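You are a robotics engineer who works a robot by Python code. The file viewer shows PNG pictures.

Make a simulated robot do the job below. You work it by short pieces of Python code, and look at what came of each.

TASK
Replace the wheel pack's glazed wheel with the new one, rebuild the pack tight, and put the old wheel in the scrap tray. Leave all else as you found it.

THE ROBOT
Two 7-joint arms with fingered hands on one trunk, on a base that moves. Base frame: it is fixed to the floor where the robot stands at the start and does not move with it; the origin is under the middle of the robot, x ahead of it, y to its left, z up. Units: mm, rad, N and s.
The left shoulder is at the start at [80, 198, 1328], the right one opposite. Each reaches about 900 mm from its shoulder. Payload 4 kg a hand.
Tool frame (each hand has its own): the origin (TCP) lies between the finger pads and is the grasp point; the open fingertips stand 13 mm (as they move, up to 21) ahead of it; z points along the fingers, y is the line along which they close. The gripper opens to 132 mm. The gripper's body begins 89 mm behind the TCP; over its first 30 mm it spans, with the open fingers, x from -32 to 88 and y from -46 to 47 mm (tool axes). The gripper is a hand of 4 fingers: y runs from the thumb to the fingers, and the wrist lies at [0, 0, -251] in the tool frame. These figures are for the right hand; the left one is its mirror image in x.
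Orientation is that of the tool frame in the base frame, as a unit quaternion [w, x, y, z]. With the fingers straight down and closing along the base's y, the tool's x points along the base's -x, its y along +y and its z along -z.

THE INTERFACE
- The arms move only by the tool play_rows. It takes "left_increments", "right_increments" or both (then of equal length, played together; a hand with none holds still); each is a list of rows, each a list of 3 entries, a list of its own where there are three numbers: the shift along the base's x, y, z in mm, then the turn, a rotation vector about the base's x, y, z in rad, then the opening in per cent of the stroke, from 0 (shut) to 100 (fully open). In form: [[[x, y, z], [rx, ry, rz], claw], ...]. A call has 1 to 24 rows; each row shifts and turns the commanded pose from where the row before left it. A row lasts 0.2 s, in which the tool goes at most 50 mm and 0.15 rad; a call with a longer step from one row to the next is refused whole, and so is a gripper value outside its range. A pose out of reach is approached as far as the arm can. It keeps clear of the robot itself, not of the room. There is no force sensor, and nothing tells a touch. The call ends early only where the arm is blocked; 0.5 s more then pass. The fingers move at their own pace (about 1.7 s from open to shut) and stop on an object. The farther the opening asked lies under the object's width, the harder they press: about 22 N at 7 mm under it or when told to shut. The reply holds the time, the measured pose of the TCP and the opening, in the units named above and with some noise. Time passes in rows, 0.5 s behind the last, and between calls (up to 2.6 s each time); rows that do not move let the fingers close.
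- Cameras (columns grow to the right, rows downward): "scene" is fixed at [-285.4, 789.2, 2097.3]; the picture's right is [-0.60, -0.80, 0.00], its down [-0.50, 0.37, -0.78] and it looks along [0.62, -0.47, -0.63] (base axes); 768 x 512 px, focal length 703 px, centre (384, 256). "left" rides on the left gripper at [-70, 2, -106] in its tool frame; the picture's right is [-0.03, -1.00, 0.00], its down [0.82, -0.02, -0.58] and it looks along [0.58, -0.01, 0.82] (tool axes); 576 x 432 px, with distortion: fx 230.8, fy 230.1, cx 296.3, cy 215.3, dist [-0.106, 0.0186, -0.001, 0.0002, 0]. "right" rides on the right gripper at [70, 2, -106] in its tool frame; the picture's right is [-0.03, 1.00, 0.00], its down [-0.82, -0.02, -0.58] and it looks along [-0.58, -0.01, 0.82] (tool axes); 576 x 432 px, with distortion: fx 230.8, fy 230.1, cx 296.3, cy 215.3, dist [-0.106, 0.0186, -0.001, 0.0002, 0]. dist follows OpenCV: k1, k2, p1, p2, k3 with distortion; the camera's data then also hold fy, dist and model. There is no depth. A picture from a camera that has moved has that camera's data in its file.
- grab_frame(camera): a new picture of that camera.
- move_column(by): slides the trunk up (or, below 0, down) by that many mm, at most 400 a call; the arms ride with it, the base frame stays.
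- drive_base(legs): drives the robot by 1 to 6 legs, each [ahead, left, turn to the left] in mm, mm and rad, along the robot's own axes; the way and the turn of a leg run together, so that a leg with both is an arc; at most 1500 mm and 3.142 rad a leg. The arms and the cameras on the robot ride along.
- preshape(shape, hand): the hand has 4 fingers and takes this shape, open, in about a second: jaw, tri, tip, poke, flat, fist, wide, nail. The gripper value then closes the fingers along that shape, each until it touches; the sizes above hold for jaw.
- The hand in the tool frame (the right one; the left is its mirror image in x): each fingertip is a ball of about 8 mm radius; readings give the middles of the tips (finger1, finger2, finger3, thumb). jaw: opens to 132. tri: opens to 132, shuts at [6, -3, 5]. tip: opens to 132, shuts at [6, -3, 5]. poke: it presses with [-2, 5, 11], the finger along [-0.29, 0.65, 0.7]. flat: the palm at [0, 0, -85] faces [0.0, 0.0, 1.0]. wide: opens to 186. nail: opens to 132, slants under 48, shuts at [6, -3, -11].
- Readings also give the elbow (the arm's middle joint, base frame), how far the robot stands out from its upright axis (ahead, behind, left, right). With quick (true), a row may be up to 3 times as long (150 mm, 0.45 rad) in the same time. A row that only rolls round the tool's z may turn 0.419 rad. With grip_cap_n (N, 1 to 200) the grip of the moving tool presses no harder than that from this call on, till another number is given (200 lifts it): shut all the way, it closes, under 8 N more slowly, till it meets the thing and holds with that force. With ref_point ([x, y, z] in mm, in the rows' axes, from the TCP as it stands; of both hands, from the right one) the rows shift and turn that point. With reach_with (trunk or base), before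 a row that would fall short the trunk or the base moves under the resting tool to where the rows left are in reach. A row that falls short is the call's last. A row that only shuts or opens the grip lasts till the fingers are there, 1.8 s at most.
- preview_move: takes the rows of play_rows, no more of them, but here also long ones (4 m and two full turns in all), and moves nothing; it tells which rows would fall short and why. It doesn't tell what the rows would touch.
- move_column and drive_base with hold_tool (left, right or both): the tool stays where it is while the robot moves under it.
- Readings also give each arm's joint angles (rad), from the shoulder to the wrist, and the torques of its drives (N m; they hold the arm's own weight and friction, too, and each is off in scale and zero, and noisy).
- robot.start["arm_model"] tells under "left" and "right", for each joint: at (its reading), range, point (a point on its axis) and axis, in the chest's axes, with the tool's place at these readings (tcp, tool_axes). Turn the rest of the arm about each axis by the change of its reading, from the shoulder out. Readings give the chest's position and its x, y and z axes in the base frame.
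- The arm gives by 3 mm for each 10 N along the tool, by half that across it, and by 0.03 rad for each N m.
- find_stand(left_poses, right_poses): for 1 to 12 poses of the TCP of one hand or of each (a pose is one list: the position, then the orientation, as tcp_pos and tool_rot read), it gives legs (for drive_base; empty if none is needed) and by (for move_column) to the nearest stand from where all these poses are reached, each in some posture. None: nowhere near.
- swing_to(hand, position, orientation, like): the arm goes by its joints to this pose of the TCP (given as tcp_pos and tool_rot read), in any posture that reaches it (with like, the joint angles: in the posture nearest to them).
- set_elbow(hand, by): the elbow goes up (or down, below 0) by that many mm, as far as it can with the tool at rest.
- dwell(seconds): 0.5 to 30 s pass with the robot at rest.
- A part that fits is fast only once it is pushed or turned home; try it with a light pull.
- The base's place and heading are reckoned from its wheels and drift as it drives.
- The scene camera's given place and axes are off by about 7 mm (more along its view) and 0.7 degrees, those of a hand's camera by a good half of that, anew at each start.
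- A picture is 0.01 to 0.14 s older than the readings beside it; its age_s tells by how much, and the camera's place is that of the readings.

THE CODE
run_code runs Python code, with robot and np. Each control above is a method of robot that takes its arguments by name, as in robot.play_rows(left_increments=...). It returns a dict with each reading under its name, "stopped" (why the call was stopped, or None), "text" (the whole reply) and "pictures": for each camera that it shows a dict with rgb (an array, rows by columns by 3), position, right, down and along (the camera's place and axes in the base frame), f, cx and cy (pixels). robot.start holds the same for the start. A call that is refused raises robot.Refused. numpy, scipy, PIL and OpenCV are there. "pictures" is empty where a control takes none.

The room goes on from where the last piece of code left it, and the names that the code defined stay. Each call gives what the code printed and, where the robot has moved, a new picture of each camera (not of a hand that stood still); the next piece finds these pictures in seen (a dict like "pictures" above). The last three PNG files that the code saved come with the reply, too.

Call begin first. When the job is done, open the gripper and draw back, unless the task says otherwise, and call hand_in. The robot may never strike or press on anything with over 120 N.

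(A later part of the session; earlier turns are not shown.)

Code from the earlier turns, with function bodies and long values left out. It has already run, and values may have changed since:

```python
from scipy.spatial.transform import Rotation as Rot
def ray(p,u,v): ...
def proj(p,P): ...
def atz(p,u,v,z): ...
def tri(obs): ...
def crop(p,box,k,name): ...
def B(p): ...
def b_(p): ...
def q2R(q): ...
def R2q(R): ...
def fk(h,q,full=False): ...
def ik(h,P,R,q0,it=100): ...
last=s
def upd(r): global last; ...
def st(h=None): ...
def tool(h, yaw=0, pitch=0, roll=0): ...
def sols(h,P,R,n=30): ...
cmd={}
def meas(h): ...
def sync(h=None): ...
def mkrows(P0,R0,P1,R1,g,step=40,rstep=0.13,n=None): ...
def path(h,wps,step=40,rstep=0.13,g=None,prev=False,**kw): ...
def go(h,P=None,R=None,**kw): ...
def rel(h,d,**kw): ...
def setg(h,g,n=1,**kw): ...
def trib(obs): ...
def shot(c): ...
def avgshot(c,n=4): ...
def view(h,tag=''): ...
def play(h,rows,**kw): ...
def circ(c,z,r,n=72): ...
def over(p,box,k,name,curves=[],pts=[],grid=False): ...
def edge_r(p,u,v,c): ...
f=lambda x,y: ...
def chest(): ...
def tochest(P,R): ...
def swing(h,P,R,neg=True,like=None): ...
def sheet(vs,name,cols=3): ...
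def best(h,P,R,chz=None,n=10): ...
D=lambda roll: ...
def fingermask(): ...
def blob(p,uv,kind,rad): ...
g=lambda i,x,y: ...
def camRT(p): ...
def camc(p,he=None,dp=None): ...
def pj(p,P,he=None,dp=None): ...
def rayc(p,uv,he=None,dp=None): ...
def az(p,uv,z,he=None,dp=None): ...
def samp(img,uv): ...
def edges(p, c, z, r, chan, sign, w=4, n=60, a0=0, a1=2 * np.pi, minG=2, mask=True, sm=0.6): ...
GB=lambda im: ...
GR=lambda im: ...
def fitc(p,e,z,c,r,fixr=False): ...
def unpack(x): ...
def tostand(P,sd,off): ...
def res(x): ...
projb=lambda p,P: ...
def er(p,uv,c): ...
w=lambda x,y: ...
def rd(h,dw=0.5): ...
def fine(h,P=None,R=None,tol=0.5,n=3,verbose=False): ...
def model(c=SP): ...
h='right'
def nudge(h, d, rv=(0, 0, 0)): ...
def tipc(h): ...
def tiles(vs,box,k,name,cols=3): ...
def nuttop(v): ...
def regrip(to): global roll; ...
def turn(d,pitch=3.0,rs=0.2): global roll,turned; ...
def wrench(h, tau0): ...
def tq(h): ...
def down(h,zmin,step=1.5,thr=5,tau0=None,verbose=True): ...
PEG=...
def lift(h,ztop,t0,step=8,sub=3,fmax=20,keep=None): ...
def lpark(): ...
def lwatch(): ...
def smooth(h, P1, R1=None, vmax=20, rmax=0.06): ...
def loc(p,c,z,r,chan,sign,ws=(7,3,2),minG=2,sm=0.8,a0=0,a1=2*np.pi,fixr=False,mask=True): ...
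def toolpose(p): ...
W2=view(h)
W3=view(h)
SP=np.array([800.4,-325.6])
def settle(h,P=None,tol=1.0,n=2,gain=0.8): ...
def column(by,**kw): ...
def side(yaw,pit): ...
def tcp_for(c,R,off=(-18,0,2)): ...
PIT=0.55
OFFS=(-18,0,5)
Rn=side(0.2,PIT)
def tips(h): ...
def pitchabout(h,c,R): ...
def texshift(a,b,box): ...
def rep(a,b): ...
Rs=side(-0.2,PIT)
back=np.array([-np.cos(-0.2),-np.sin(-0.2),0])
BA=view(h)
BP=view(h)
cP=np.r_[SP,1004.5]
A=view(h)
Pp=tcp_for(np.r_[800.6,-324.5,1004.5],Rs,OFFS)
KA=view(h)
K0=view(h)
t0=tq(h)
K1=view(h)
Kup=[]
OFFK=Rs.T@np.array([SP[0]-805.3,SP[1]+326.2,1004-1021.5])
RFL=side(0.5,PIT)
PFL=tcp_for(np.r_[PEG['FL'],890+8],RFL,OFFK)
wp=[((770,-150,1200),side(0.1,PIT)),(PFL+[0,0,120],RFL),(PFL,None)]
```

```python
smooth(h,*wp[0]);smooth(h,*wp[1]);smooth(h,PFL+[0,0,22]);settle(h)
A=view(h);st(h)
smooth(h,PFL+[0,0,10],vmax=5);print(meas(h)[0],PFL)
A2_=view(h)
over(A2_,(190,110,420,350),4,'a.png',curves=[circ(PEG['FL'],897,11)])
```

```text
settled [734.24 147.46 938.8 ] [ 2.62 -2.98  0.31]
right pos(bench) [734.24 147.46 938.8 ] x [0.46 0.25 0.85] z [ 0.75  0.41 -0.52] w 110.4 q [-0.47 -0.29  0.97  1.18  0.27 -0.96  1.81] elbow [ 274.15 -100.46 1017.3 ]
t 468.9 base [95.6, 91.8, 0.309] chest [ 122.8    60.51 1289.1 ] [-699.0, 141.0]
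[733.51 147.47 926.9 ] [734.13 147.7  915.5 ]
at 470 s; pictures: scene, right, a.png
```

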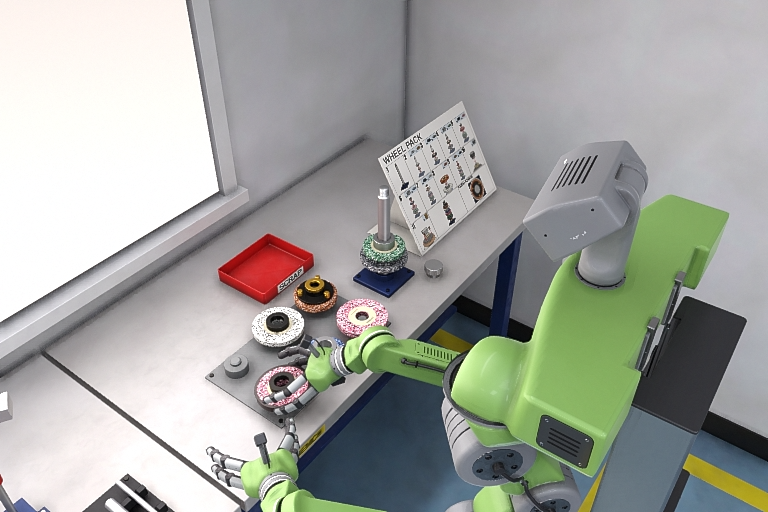

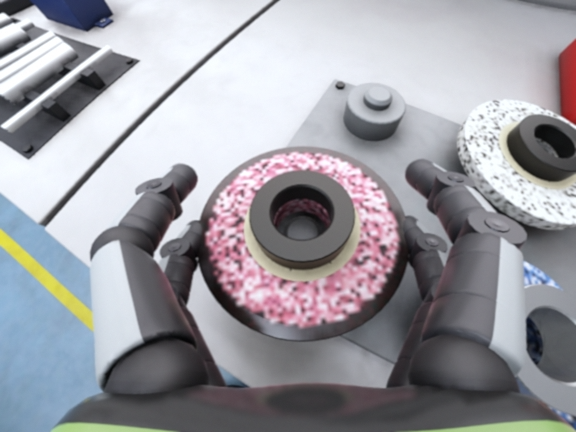

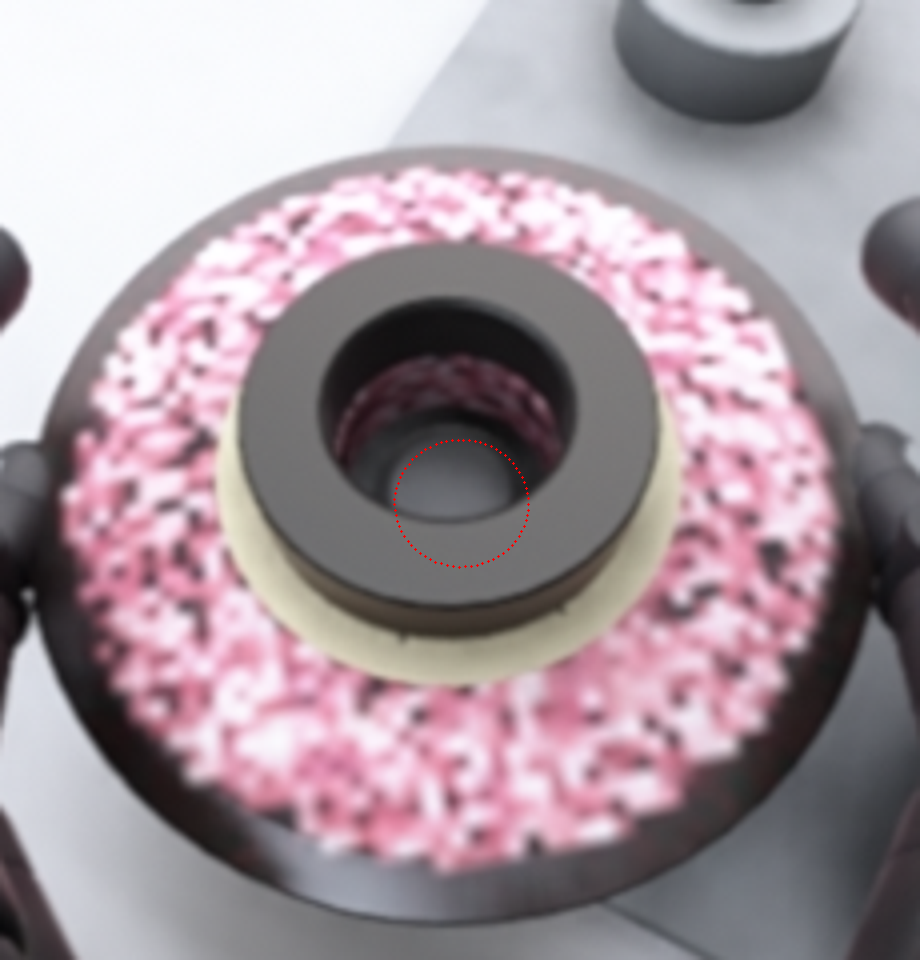

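```python
print(down(h,PFL[2]-7,step=1.5,thr=4.5))
KP=view(h);KP['pose']=meas(h)
assert meas(h)[0][2]<PFL[2]+3
rel(h,[0,0,1]);setg(h,100)
rel(h,[0,0,70],step=12);KP3=view(h)
RD=D(-0.7)
wp=[((725,130,1000),tool(h,0.5,1.0,0)),(np.r_[PEG['FL'],975],RD),(np.r_[PEG['FL'],920],None),(np.r_[PEG['FL'],975],None),(np.r_[PEG['FR'],975],None),(np.r_[PEG['FR'],920],None)]
r=path(h,wp,prev=True)
```

```text
cmd z 922.5 [733.16 147.37 923.4 ] F [-1.41 -0.49  0.2 ]
cmd z 921.0 [734.63 148.07 923.4 ] F [-0.85 -0.57 -0.1 ]
cmd z 919.5 [734.52 148.73 921.3 ] F [-1.42 -0.99  0.13]
cmd z 918.0 [733.41 148.54 919.8 ] F [-3.39 -1.64  1.22]
cmd z 916.5 [733.36 148.04 918.5 ] F [-0.09 -0.17  0.55]
cmd z 915.0 [734.33 147.43 916.8 ] F [-3.75 -2.13  3.21]
cmd z 913.5 [734.18 147.27 916.5 ] F [0.36 0.38 2.99]
cmd z 912.0 [734.18 147.27 916.4 ] F [-0.98  0.5   6.12]
True
every row is in reach
right fingertips at the last pose, as now bent (base frame): [[806.0, 56.0, 918.0], [786.0, 26.0, 918.0], [662.0, 106.0, 918.0], [682.0, 137.0, 918.0]]
at 478 s; pictures: scene, right
```

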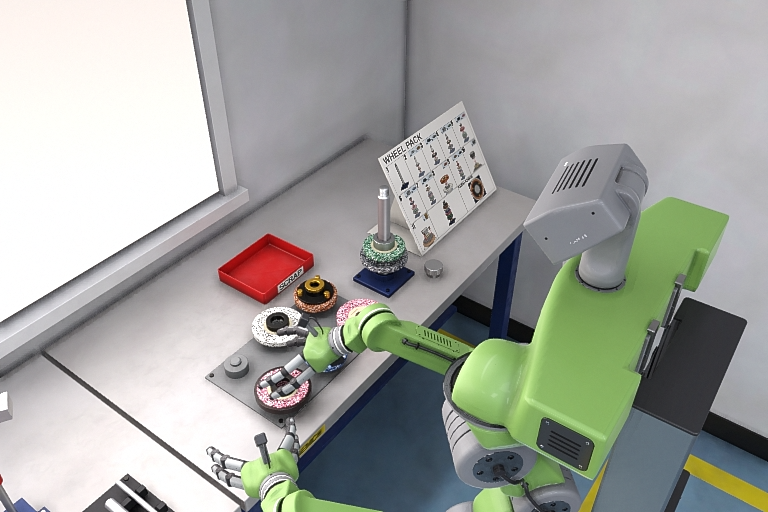

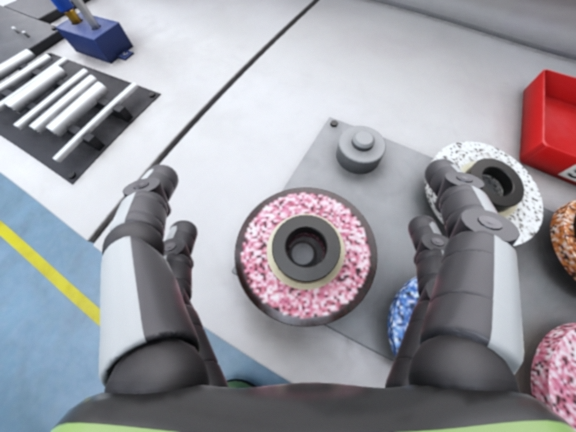

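```python
path(h,wp[:2],step=25);setg(h,52)
go(h,np.r_[PEG['FL'],945],step=12);settle(h)
A=view(h)
c1=loc(A,PEG['FL'],906.3,34.4,GB,-1,mask=False,a0=-1.2,a1=2.6);c2=loc(A,PEG['FL'],921.3,27.5,GR,1,mask=False,a0=2.6,a1=5.1,fixr=True)
print(c1,c2)
over(A,(200,90,400,270),4,'a.png',curves=[circ(c1[0],906.3,34.4),circ(c1[0],921.3,27.5),circ(c1[0],921.3,16.5)])
```

```text
settled [729.88 143.76 944.1 ] [ 1.21 -5.88 -1.37]
(array([731.83, 145.85,  33.94]), np.float64(0.05912350773892072), 72) (array([731.18, 145.59,  27.5 ]), np.float64(0.07916364877444693), 71)
at 487 s; pictures: scene, right, a.png
```

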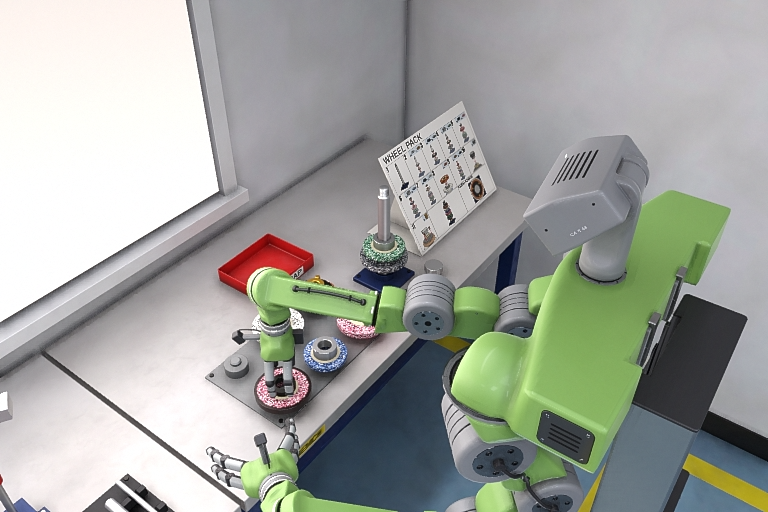

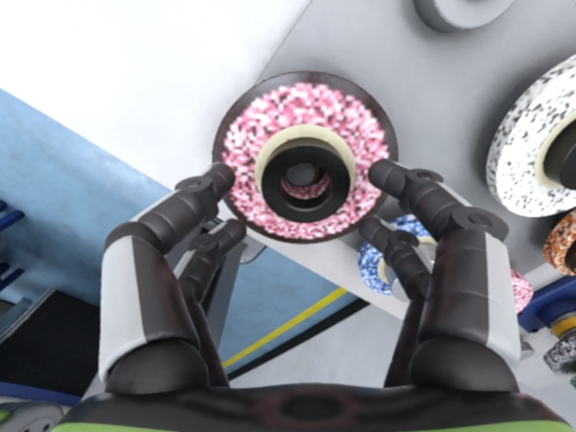

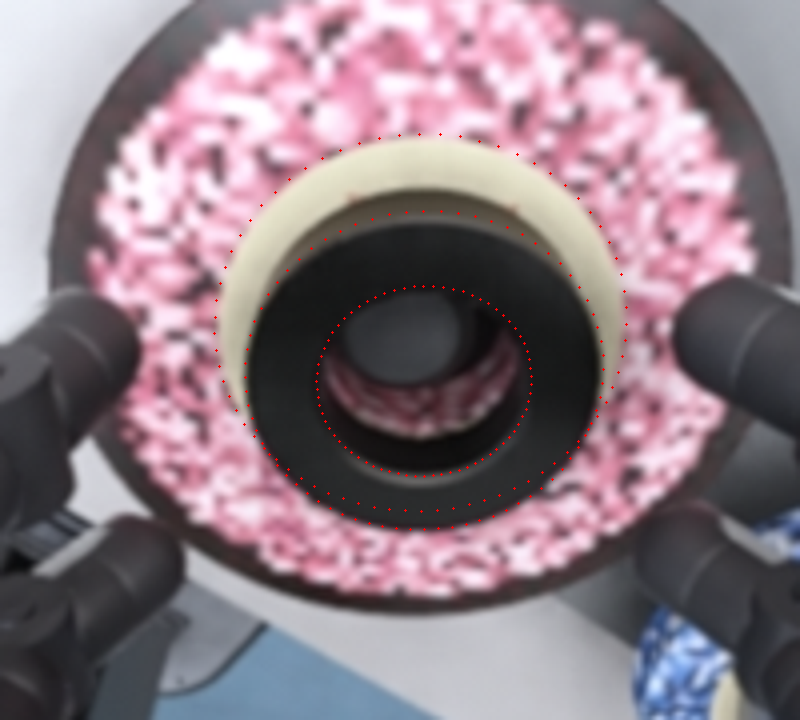

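```python
t0=tq(h)
go(h,(731.4,145.6,921.5),step=6);print(wrench(h,t0));settle(h)
setg(h,22);setg(h,22,n=2);print(tipc(h),last['right_grip_width'],last['right_fingertips']);S0=view(h);zS=meas(h)[0][2]
rel(h,[0,0,12],step=4);S1=view(h)
smooth(h,np.r_[PEG['FL'],985]);smooth(h,np.r_[PEG['FR'],985]);smooth(h,np.r_[PEG['FR'],945]);settle(h)
S2=view(h)
tiles([S0,S1,S2],(190,60,410,290),2.5,'a.png')
```

```text
[-0.18  0.3   2.78]
settled [730.04 145.7  920.3 ] [-2.76  3.51  4.85]
centre in tool [0.26 1.7 ] R 32.3 -> bench [732.07 144.55 920.  ] 37.8 [[17.6, 29.3, 5.1], [-18.4, 27.6, 5.5], [-18.0, -25.3, 5.1], [18.5, -24.5, 5.0]]
settled [ 727.51 -134.6   945.6 ] [ 2.36 -1.56 -4.09]
at 505 s; pictures: scene, right, a.png
```

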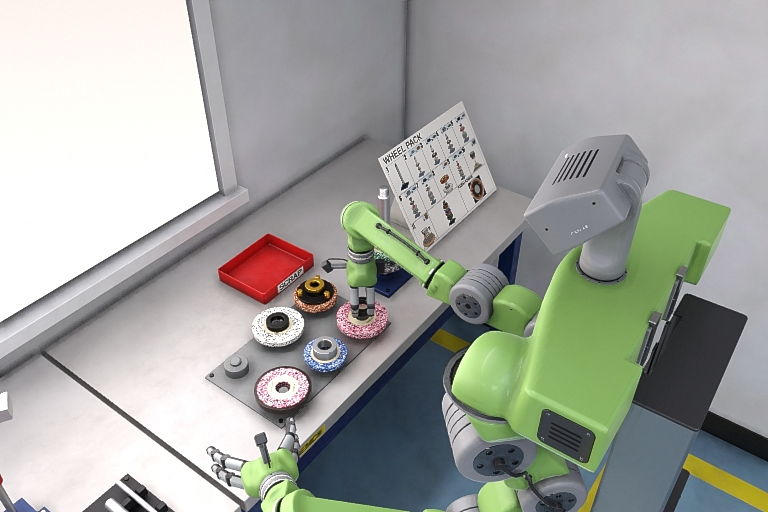

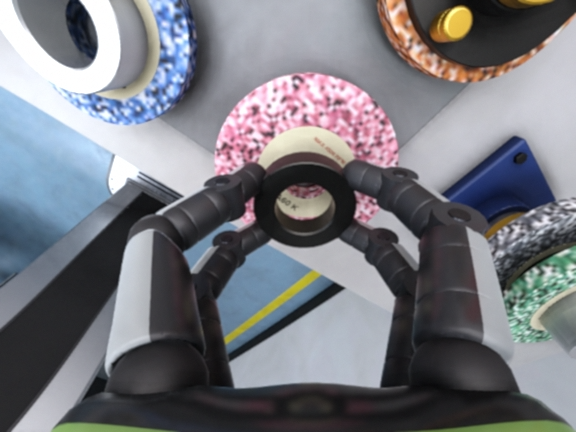

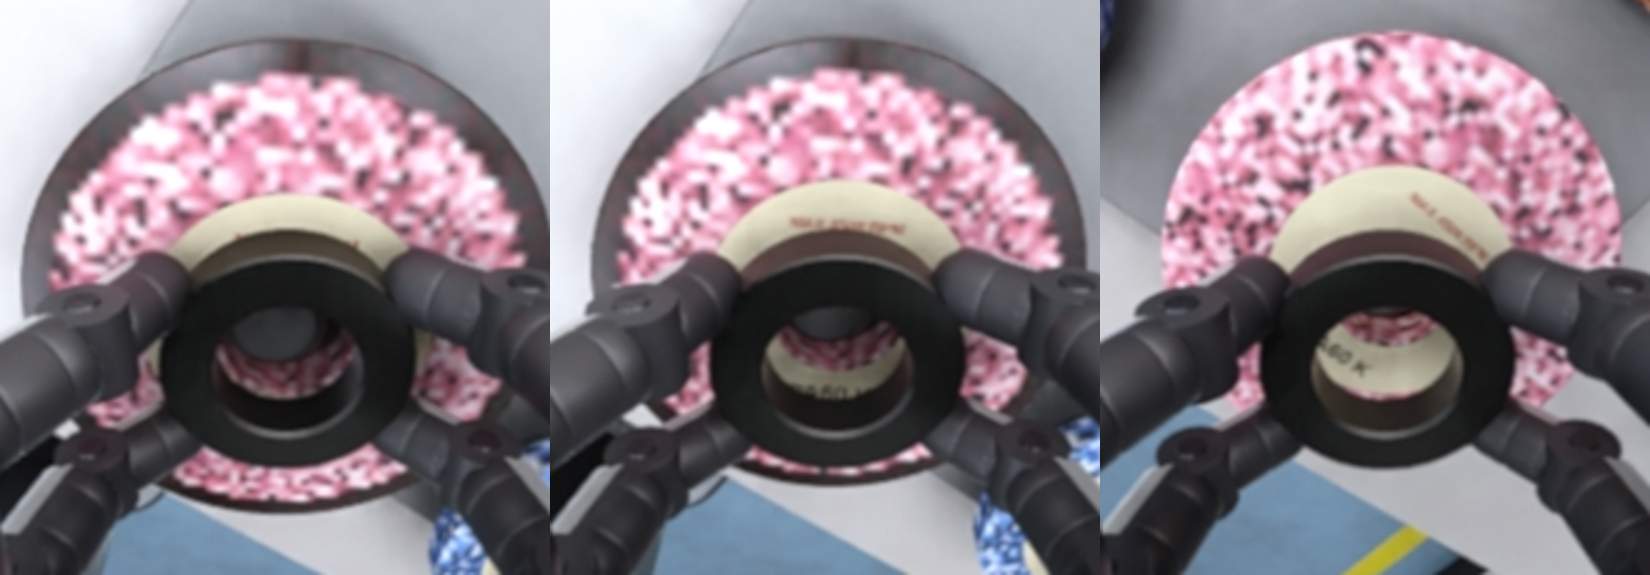

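```python
def tcp_of(p):
    # tool pose implied by the picture's own nominal camera pose
    t,R=camRT(p);return t,R
# camera-in-tool from a settled view
def cal_ct(p):
    t,R=camRT(p);P,Rt=p['tcp'];return Rt.T@(t-P),Rt.T@R
CT=[cal_ct(p) for p in [S2,A,W2,W3,KA,BA]]
print(np.array([c[0] for c in CT]))
CTt=np.mean([c[0] for c in CT],0);CTR=Rot.from_matrix([c[1] for c in CT]).mean().as_matrix()
def tpose(p):
    t,R=camRT(p);Rt=R@CTR.T;return t-Rt@CTt,Rt
def rel_label(p,c,z):
    a=loc(p,c,z,34.0,GB,-1,mask=False,a0=0.7-0.75,a1=0.7+0.75,fixr=True,ws=(5,2.5,2))
    P,Rt=tpose(p);return a[0][:2]-P[:2],a[1:],P
ref=rel_label(S0,(731.8,145.5),906.3);print(ref,rel_label(S1,(731.8,145.5),906.3))
print(rel_label(S2,PEG['FR'],906.3))
go(h,np.r_[PEG['FR'],zS+5],step=6)
for i in range(3):
    rd(h,0.6);S3=view(h);cur=rel_label(S3,PEG['FR'],906.3);e=cur[0]-ref[0];print(cur,e)
    if np.linalg.norm(e)<0.6: break
    nudge(h,np.r_[e*0.9,0])
tiles([S0,S3],(190,60,410,290),3.5,'a.png')
```

```text
[[  68.88   -0.01 -106.31]
 [  69.94   -1.15 -105.74]
 [  70.18    1.96 -106.11]
 [  70.28    1.1  -108.11]
 [  69.72    0.49 -108.2 ]
 [  67.24    0.56 -107.05]]
(array([1.5 , 0.39]), (np.float64(0.04663034878791805), 72), array([731.47, 144.12, 919.16])) (array([ 1.39, -0.48]), (np.float64(0.05371798676945616), 72), array([730.52, 145.46, 931.5 ]))
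(array([ 2.04, -1.57]), (np.float64(0.0570083345874437), 72), array([ 726.83, -134.79,  945.09]))
(array([ 0.77, -0.99]), (np.float64(0.053352811204529615), 72), array([ 728.21, -135.76,  923.72])) [-0.72 -1.38]
(array([2.41, 0.7 ]), (np.float64(0.05086526457685281), 72), array([ 727.29, -135.51,  924.81])) [0.91 0.31]
(array([1.54, 0.33]), (np.float64(0.05139468127118363), 72), array([ 728.35, -135.07,  924.34])) [ 0.04 -0.05]
at 510 s; pictures: scene, right, a.png
```

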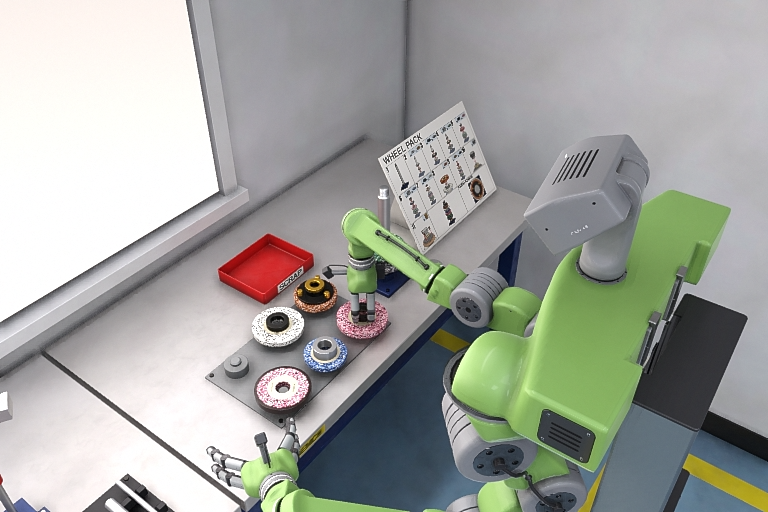

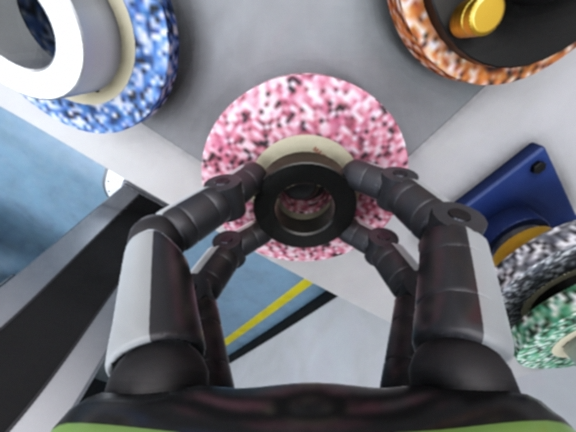

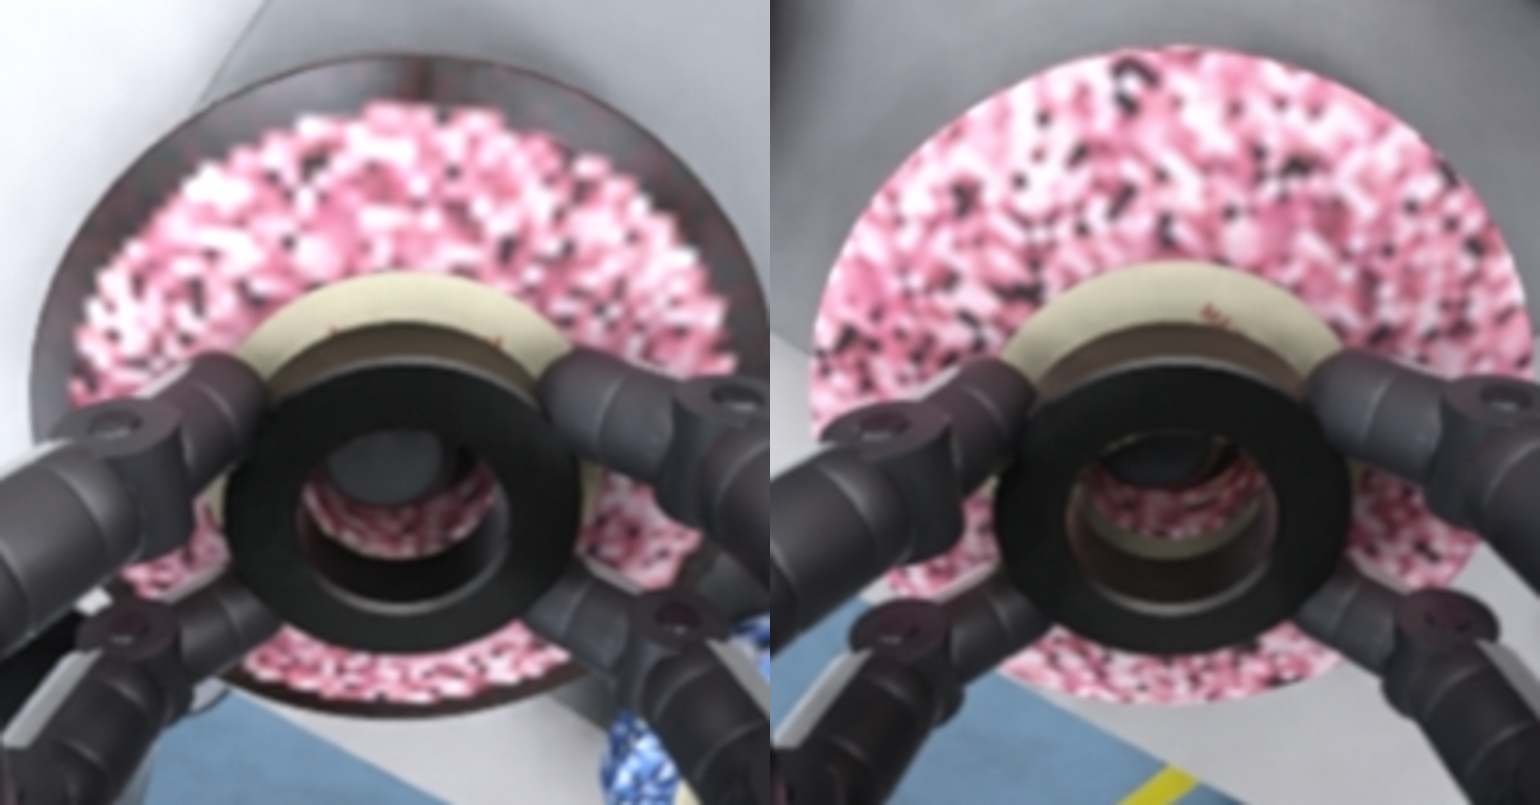

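```python
print(down(h,zS-5,step=1.2,thr=2.5))
rd(h);S4=view(h);cur=rel_label(S4,PEG['FR'],906.3);e=cur[0]-ref[0];print(cur,e)
tiles([S0,S4],(190,60,410,290),3.5,'a.png')
```

```text
cmd z 922.6 [ 728.46 -135.61  924.3 ] F [ 0.39 -0.13 -0.13]
cmd z 921.4 [ 727.5  -135.32  923.3 ] F [ 0.78 -0.09 -0.39]
cmd z 920.2 [ 727.23 -134.82  923.  ] F [-0.26 -0.15  0.18]
cmd z 919.0 [ 727.31 -135.27  919.9 ] F [ 0.02  0.03 -0.24]
cmd z 917.8 [ 728.13 -133.95  920.9 ] F [ 0.41 -0.53  1.41]
cmd z 916.6 [ 728.35 -133.91  920.8 ] F [-3.88 -0.52  7.11]
True
(array([ 1.38, -0.41]), (np.float64(0.047597296016032686), 72), array([ 728.63, -135.02,  918.98])) [-0.12 -0.8 ]
at 516 s; pictures: scene, right, a.png
```

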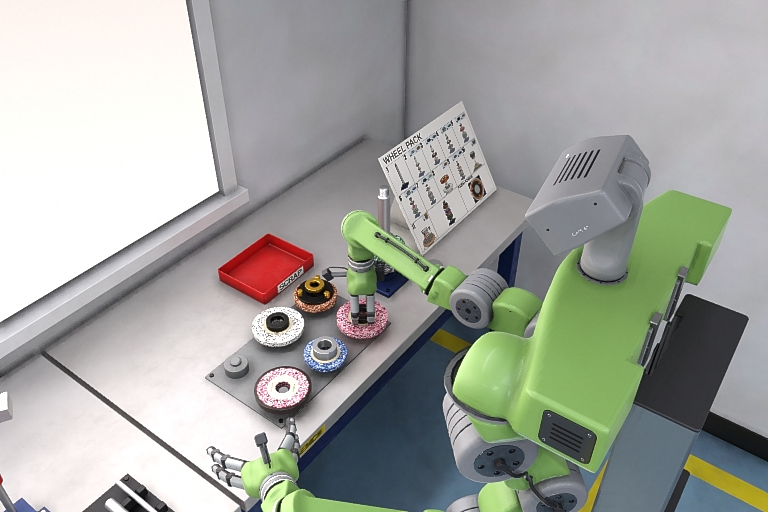

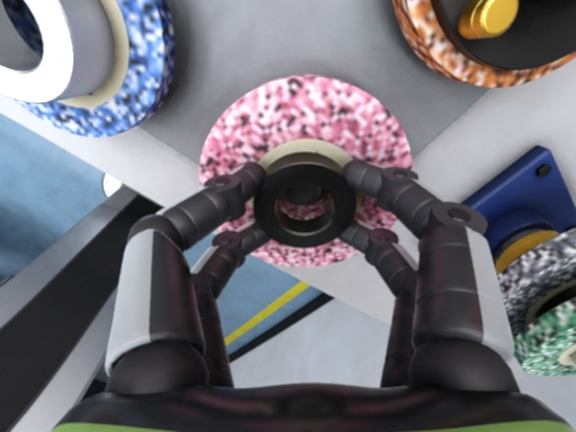

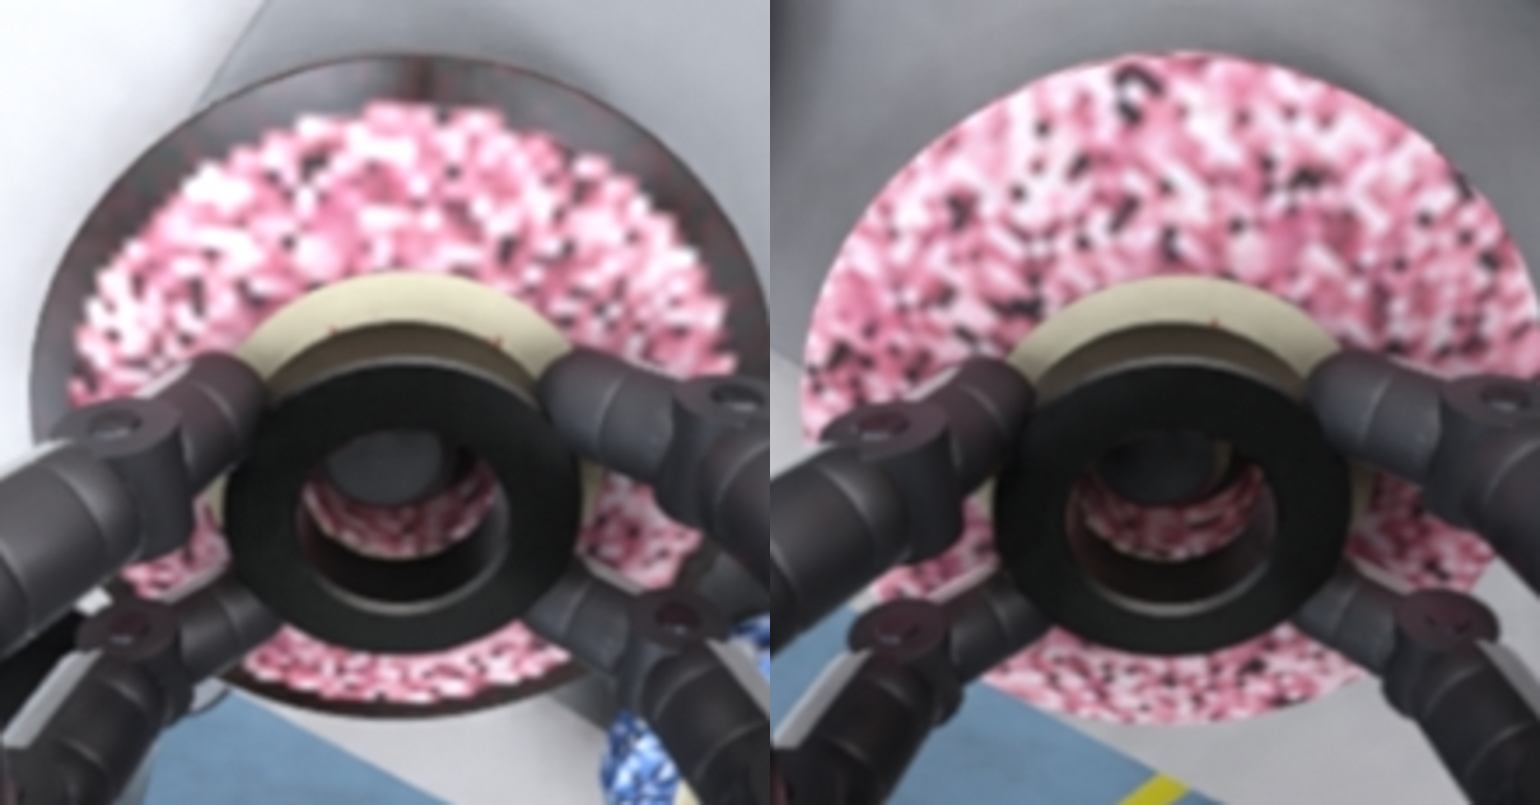

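```python
rel(h,[0,0,2.4]);setg(h,45)
rel(h,[0,0,25],step=8);rel(h,[0,0,35],step=20)
cN=np.r_[728.5,-135,898.5];Pn=tcp_for(cN,Rn,OFFS)
wp=[((735,-133,985),tool(h,0.2,1.0,0)),(Pn+[0,0,55],Rn),(Pn+[0,0,25],None,12)]
r=path(h,wp,prev=True)
path(h,wp,step=25,g=100);settle(h)
A=view(h)
c1=loc(A,cN,906.3,34.4,GB,-1,a0=1.3,a1=5.3);print(c1,tpose(A)[0])
over(A,(190,130,420,350),4,'a.png',curves=[circ(c1[0],906.3,34.4),circ(c1[0],921.3,27.5),circ(c1[0],921.3,16.5),circ(c1[0],906.3,62.5)])
```

```text
every row is in reach
right fingertips at the last pose, as now bent (base frame): [[772.0, 56.0, 956.0], [756.0, 47.0, 925.0], [720.0, 114.0, 925.0], [737.0, 123.0, 957.0]]
settled [ 734.34 -134.47  941.3 ] [-4.81 -2.12 -5.8 ]
(array([ 730.51, -135.05,   34.18]), np.float64(0.0637602495293983), 72) [ 734.71 -133.5   941.54]
at 525 s; pictures: scene, right, a.png
```

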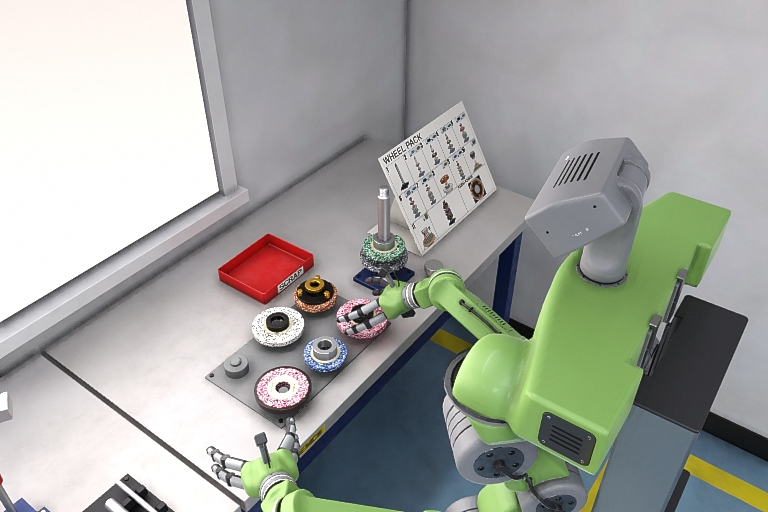

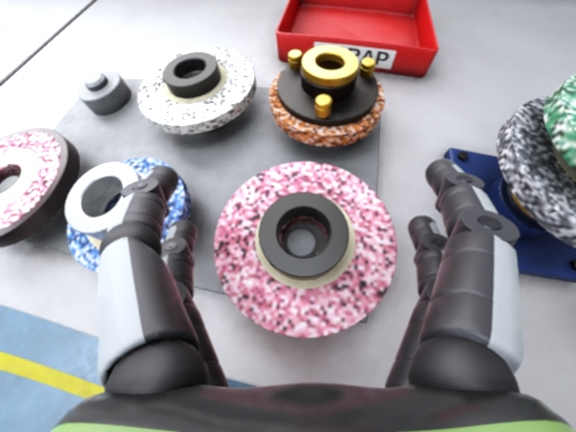

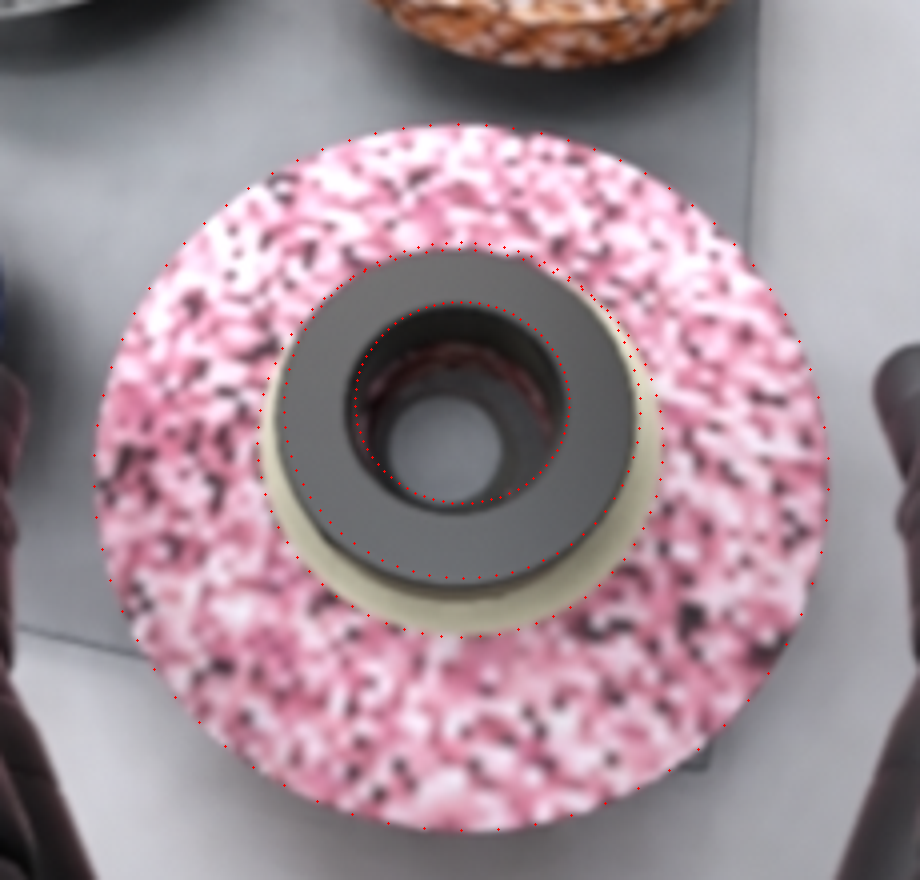

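```python
Pn=Pn+[1.5,-0.3,0]
t0=tq(h)
go(h,Pn,step=5);print(wrench(h,t0));settle(h)
setg(h,83);setg(h,83,n=2);print(last['right_grip_width'],*tips(h),sep='\n')
M0=view(h);t0=tq(h)
lift(h,Pn[2]+14,t0,step=7)
M1=view(h)
smooth(h,Pn+[0,0,120]);smooth(h,(745,-170,1200),side(0,PIT));smooth(h,(805.4,-325.6,1200),Rs);settle(h)
M2=view(h)
def labtool(p,ztop_off=-9.0,r=34.4,a0=1.3,a1=5.0):
    # label circle of the held wheel, relative to the TCP, in world axes
    P,Rt=tpose(p);zz=P[2]+ztop_off;yaw=np.arctan2(Rt[1,2],Rt[0,2])
    a=loc(p,P[:2]-5*np.array([np.cos(yaw),np.sin(yaw)]),zz,r,GB,-1,a0=a0+yaw,a1=a1+yaw,mask=False)
    return a[0][:2]-P[:2],a[0][2],a[1]
for p in [K1,Kup[5],Kup[-1],M0,M1,M2]: print(labtool(p),tpose(p)[0])
tiles([Kup[-1],M2],(190,110,420,350),3.5,'a.png')
```

```text
[-1.31  0.21  0.55]
settled [ 732.87 -134.86  914.9 ] [2.97 2.76 5.68]
112.4
[[ 18.5  61.3   4.5]
 [-17.9  66.9   4.4]
 [-18.6 -67.    3.5]
 [ 18.8 -62.6   4.5]]
[[ 758.26 -193.41  927.66]
 [ 740.54 -202.75  896.75]
 [ 711.89  -71.95  897.06]
 [ 732.93  -72.13  928.31]]
923.5 [ 733.57 -136.33  921.4 ] F [-1.54 -0.26 -1.91] tilt [2.25 3.77 2.61]
930.5 [ 736.53 -135.86  927.6 ] F [-0.27  0.33 -2.96] tilt [2.25 3.77 2.61]
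settled [ 805.33 -327.21 1200.  ] [0.6  2.04 0.07]
(array([-3.66,  2.67]), np.float64(33.959864815650896), np.float64(0.05620546320527353)) [ 804.97 -327.73 1032.62]
(array([-3.92,  2.44]), np.float64(33.70543270839292), np.float64(0.053927461856588366)) [ 803.73 -326.68 1116.57]
(array([-3.96,  2.48]), np.float64(33.629915580028715), np.float64(0.05745402315332626)) [ 804.45 -327.75 1201.21]
(array([-6.01,  0.68]), np.float64(34.13808599562835), np.float64(0.05194956641371107)) [ 732.49 -136.17  915.14]
(array([-5.9 ,  0.36]), np.float64(34.081612848950485), np.float64(0.05480610873129166)) [ 734.3  -136.72  927.65]
(array([-5.06,  2.14]), np.float64(33.97556754453749), np.float64(0.05332274124000236)) [ 803.59 -327.63 1199.59]
at 547 s; pictures: scene, right, a.png
```

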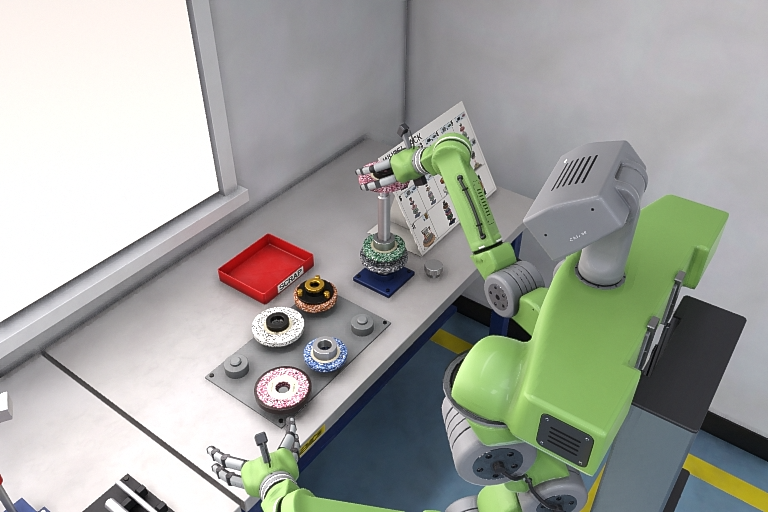

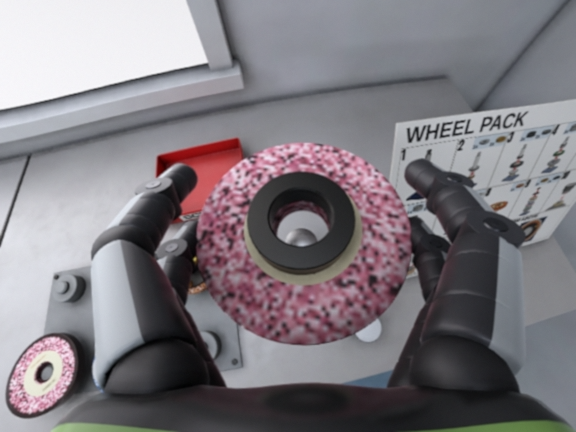

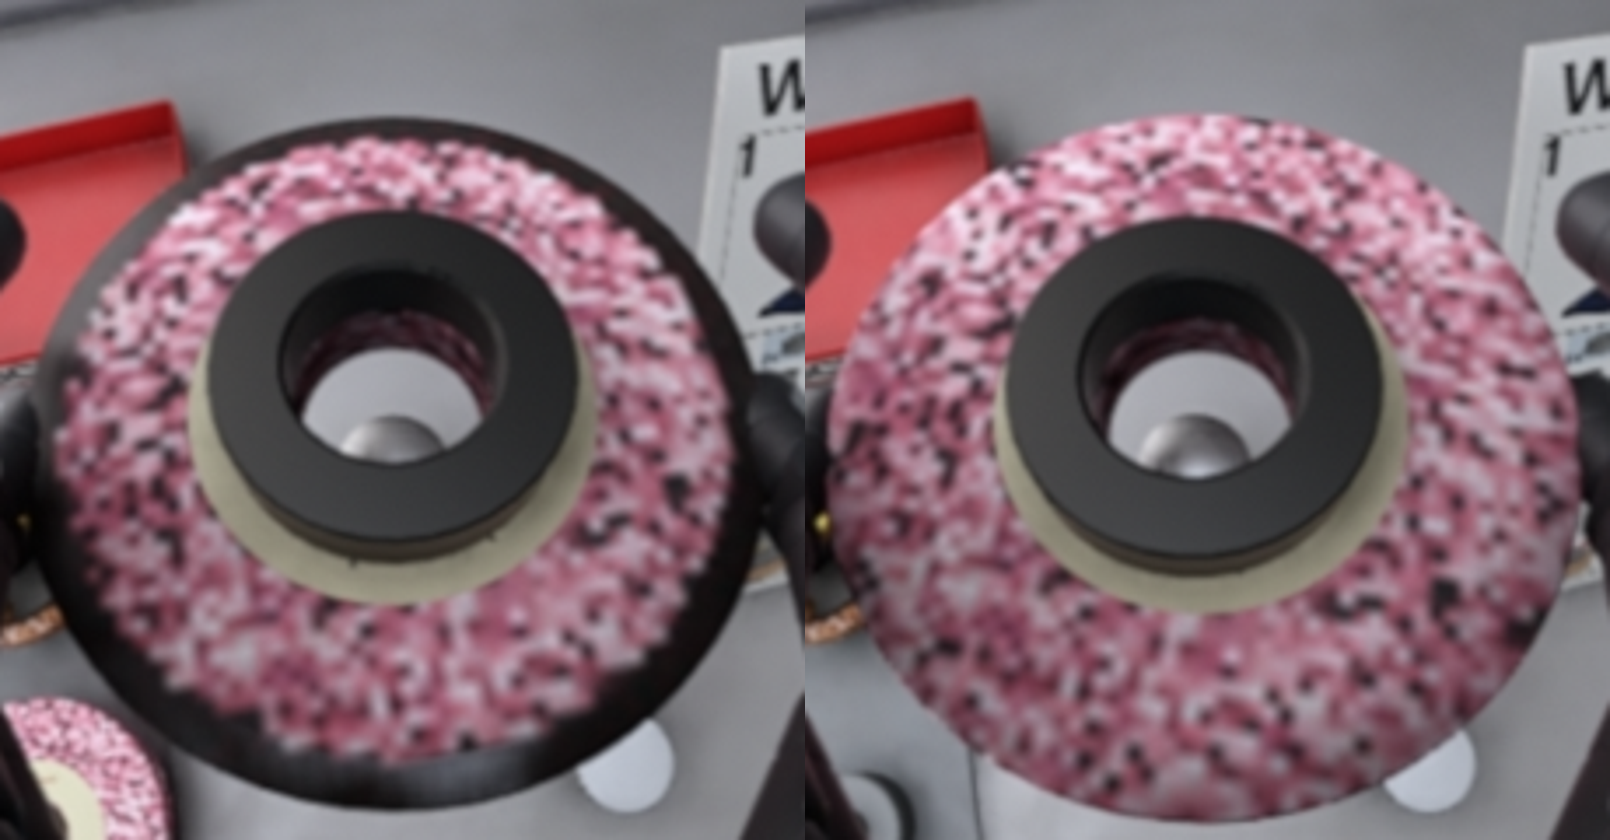

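```python
go(h,(806.2,-325.2,1183),step=5);settle(h)
M3=view(h)
t0=tq(h)
def lower(h,zbot,t0,step=4,sub=2,fmax=9,keep=None):
    while cmd[h][0][2]>zbot+1e-6:
        d=min(step,cmd[h][0][2]-zbot);rel(h,[0,0,-d],step=sub)
        F=wrench(h,t0);P,R=meas(h);print('%.1f'%cmd[h][0][2],P,'F',F)
        if keep is not None: keep.append(view(h))
        if F[2]>fmax or np.linalg.norm(F)>fmax+8: return False
    return True
lower(h,1177,t0,step=6);t0=tq(h);lower(h,1159,t0,step=6,fmax=4)
rd(h);M4=view(h)
tiles([Kup[-2],Kup[-4],M3,M4],(240,150,370,280),5,'a.png',cols=2)
```

```text
settled [ 804.8  -323.81 1184.1 ] [ 1.54  1.8  -1.68]
1177.0 [ 806.06 -324.82 1176.  ] F [-0.41  0.16 -0.13]
1171.0 [ 805.91 -325.3  1172.2 ] F [-0.75  0.13  0.09]
1165.0 [ 804.46 -326.64 1166.1 ] F [-0.42  0.17  0.02]
1159.0 [ 805.72 -326.28 1161.3 ] F [-1.13  0.26  0.27]
at 555 s; pictures: scene, right, a.png
```

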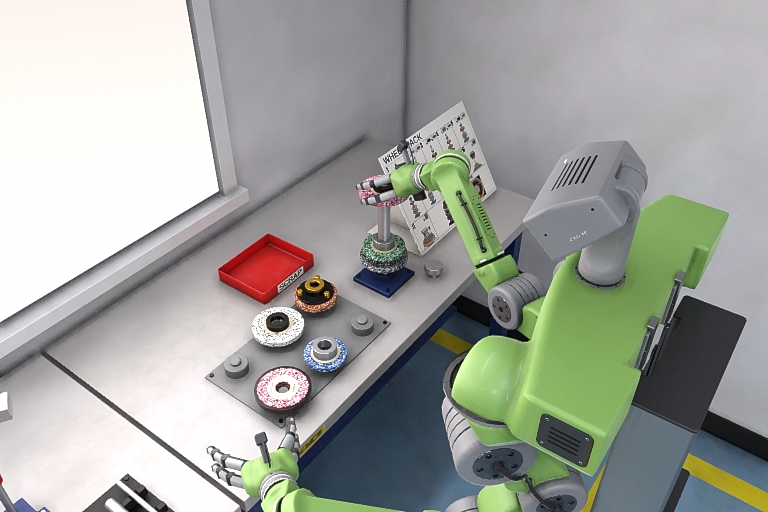

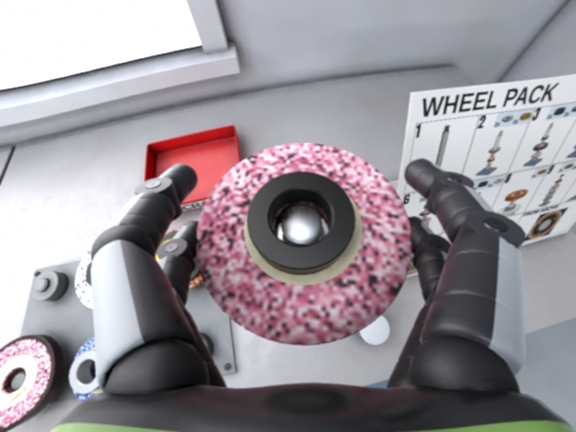

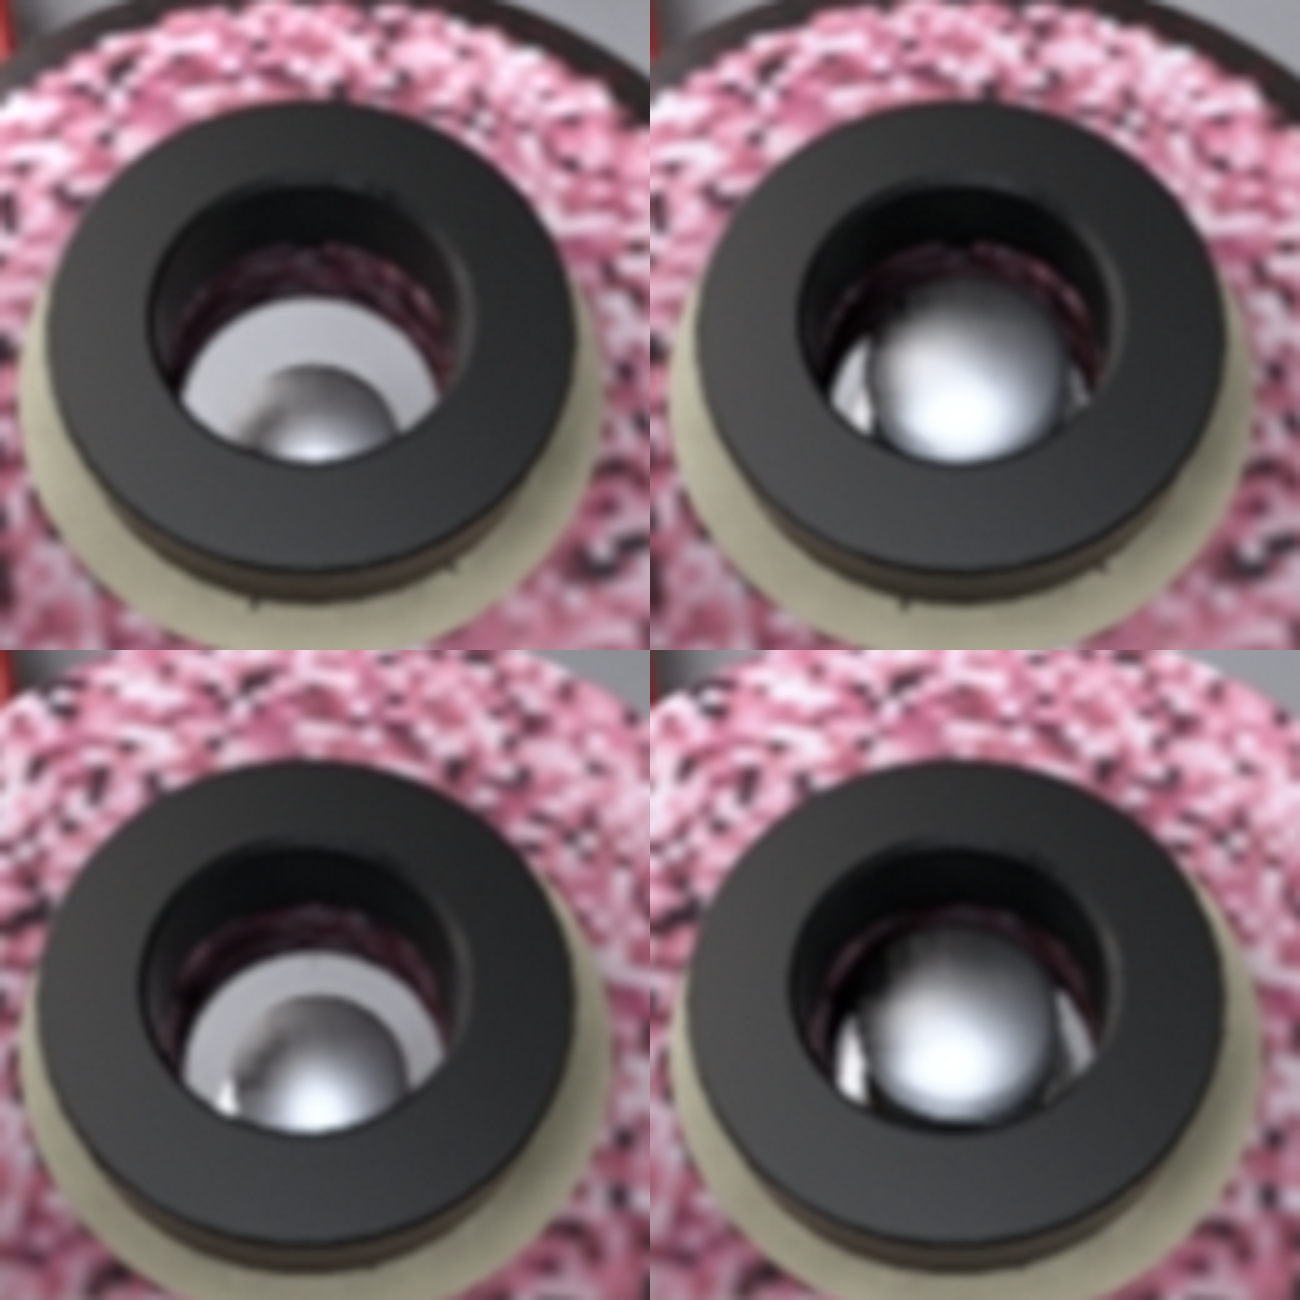

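```python
nudge(h,[0.7,0.7,0])
Md=[]
ok=lower(h,1117,t0,step=3.5,fmax=6,keep=Md);print(ok)
tiles(Md[-9:],(220,130,390,300),3,'a.png')
```

```text
1155.5 [ 806.74 -325.34 1155.6 ] F [-0.66  0.04  0.07]
1152.0 [ 805.44 -325.15 1151.9 ] F [ 0.43 -0.3   0.33]
1148.5 [ 804.97 -325.64 1150.5 ] F [ 2.19 -1.44  3.14]
1145.0 [ 806.13 -323.9  1148.7 ] F [ 4.07 -2.43  5.74]
1141.5 [ 806.   -323.97 1141.9 ] F [ 0.99 -0.94  0.25]
1138.0 [ 806.61 -325.41 1139.8 ] F [ 1.71 -0.13  0.44]
1134.5 [ 807.43 -325.13 1135.  ] F [ 0.7  -0.73  0.91]
1131.0 [ 806.36 -325.54 1132.9 ] F [ 0.49 -0.78  0.41]
1127.5 [ 806.26 -325.19 1128.9 ] F [ 3.87 -3.01  0.51]
1124.0 [ 805.55 -324.77 1124.6 ] F [ 2.51 -2.7   1.04]
1120.5 [ 805.65 -324.8  1123.  ] F [ 3.89 -1.73  0.65]
1117.0 [ 806.61 -325.41 1120.  ] F [ 3.66 -2.82  1.02]
True
at 563 s; pictures: scene, right, a.png
```

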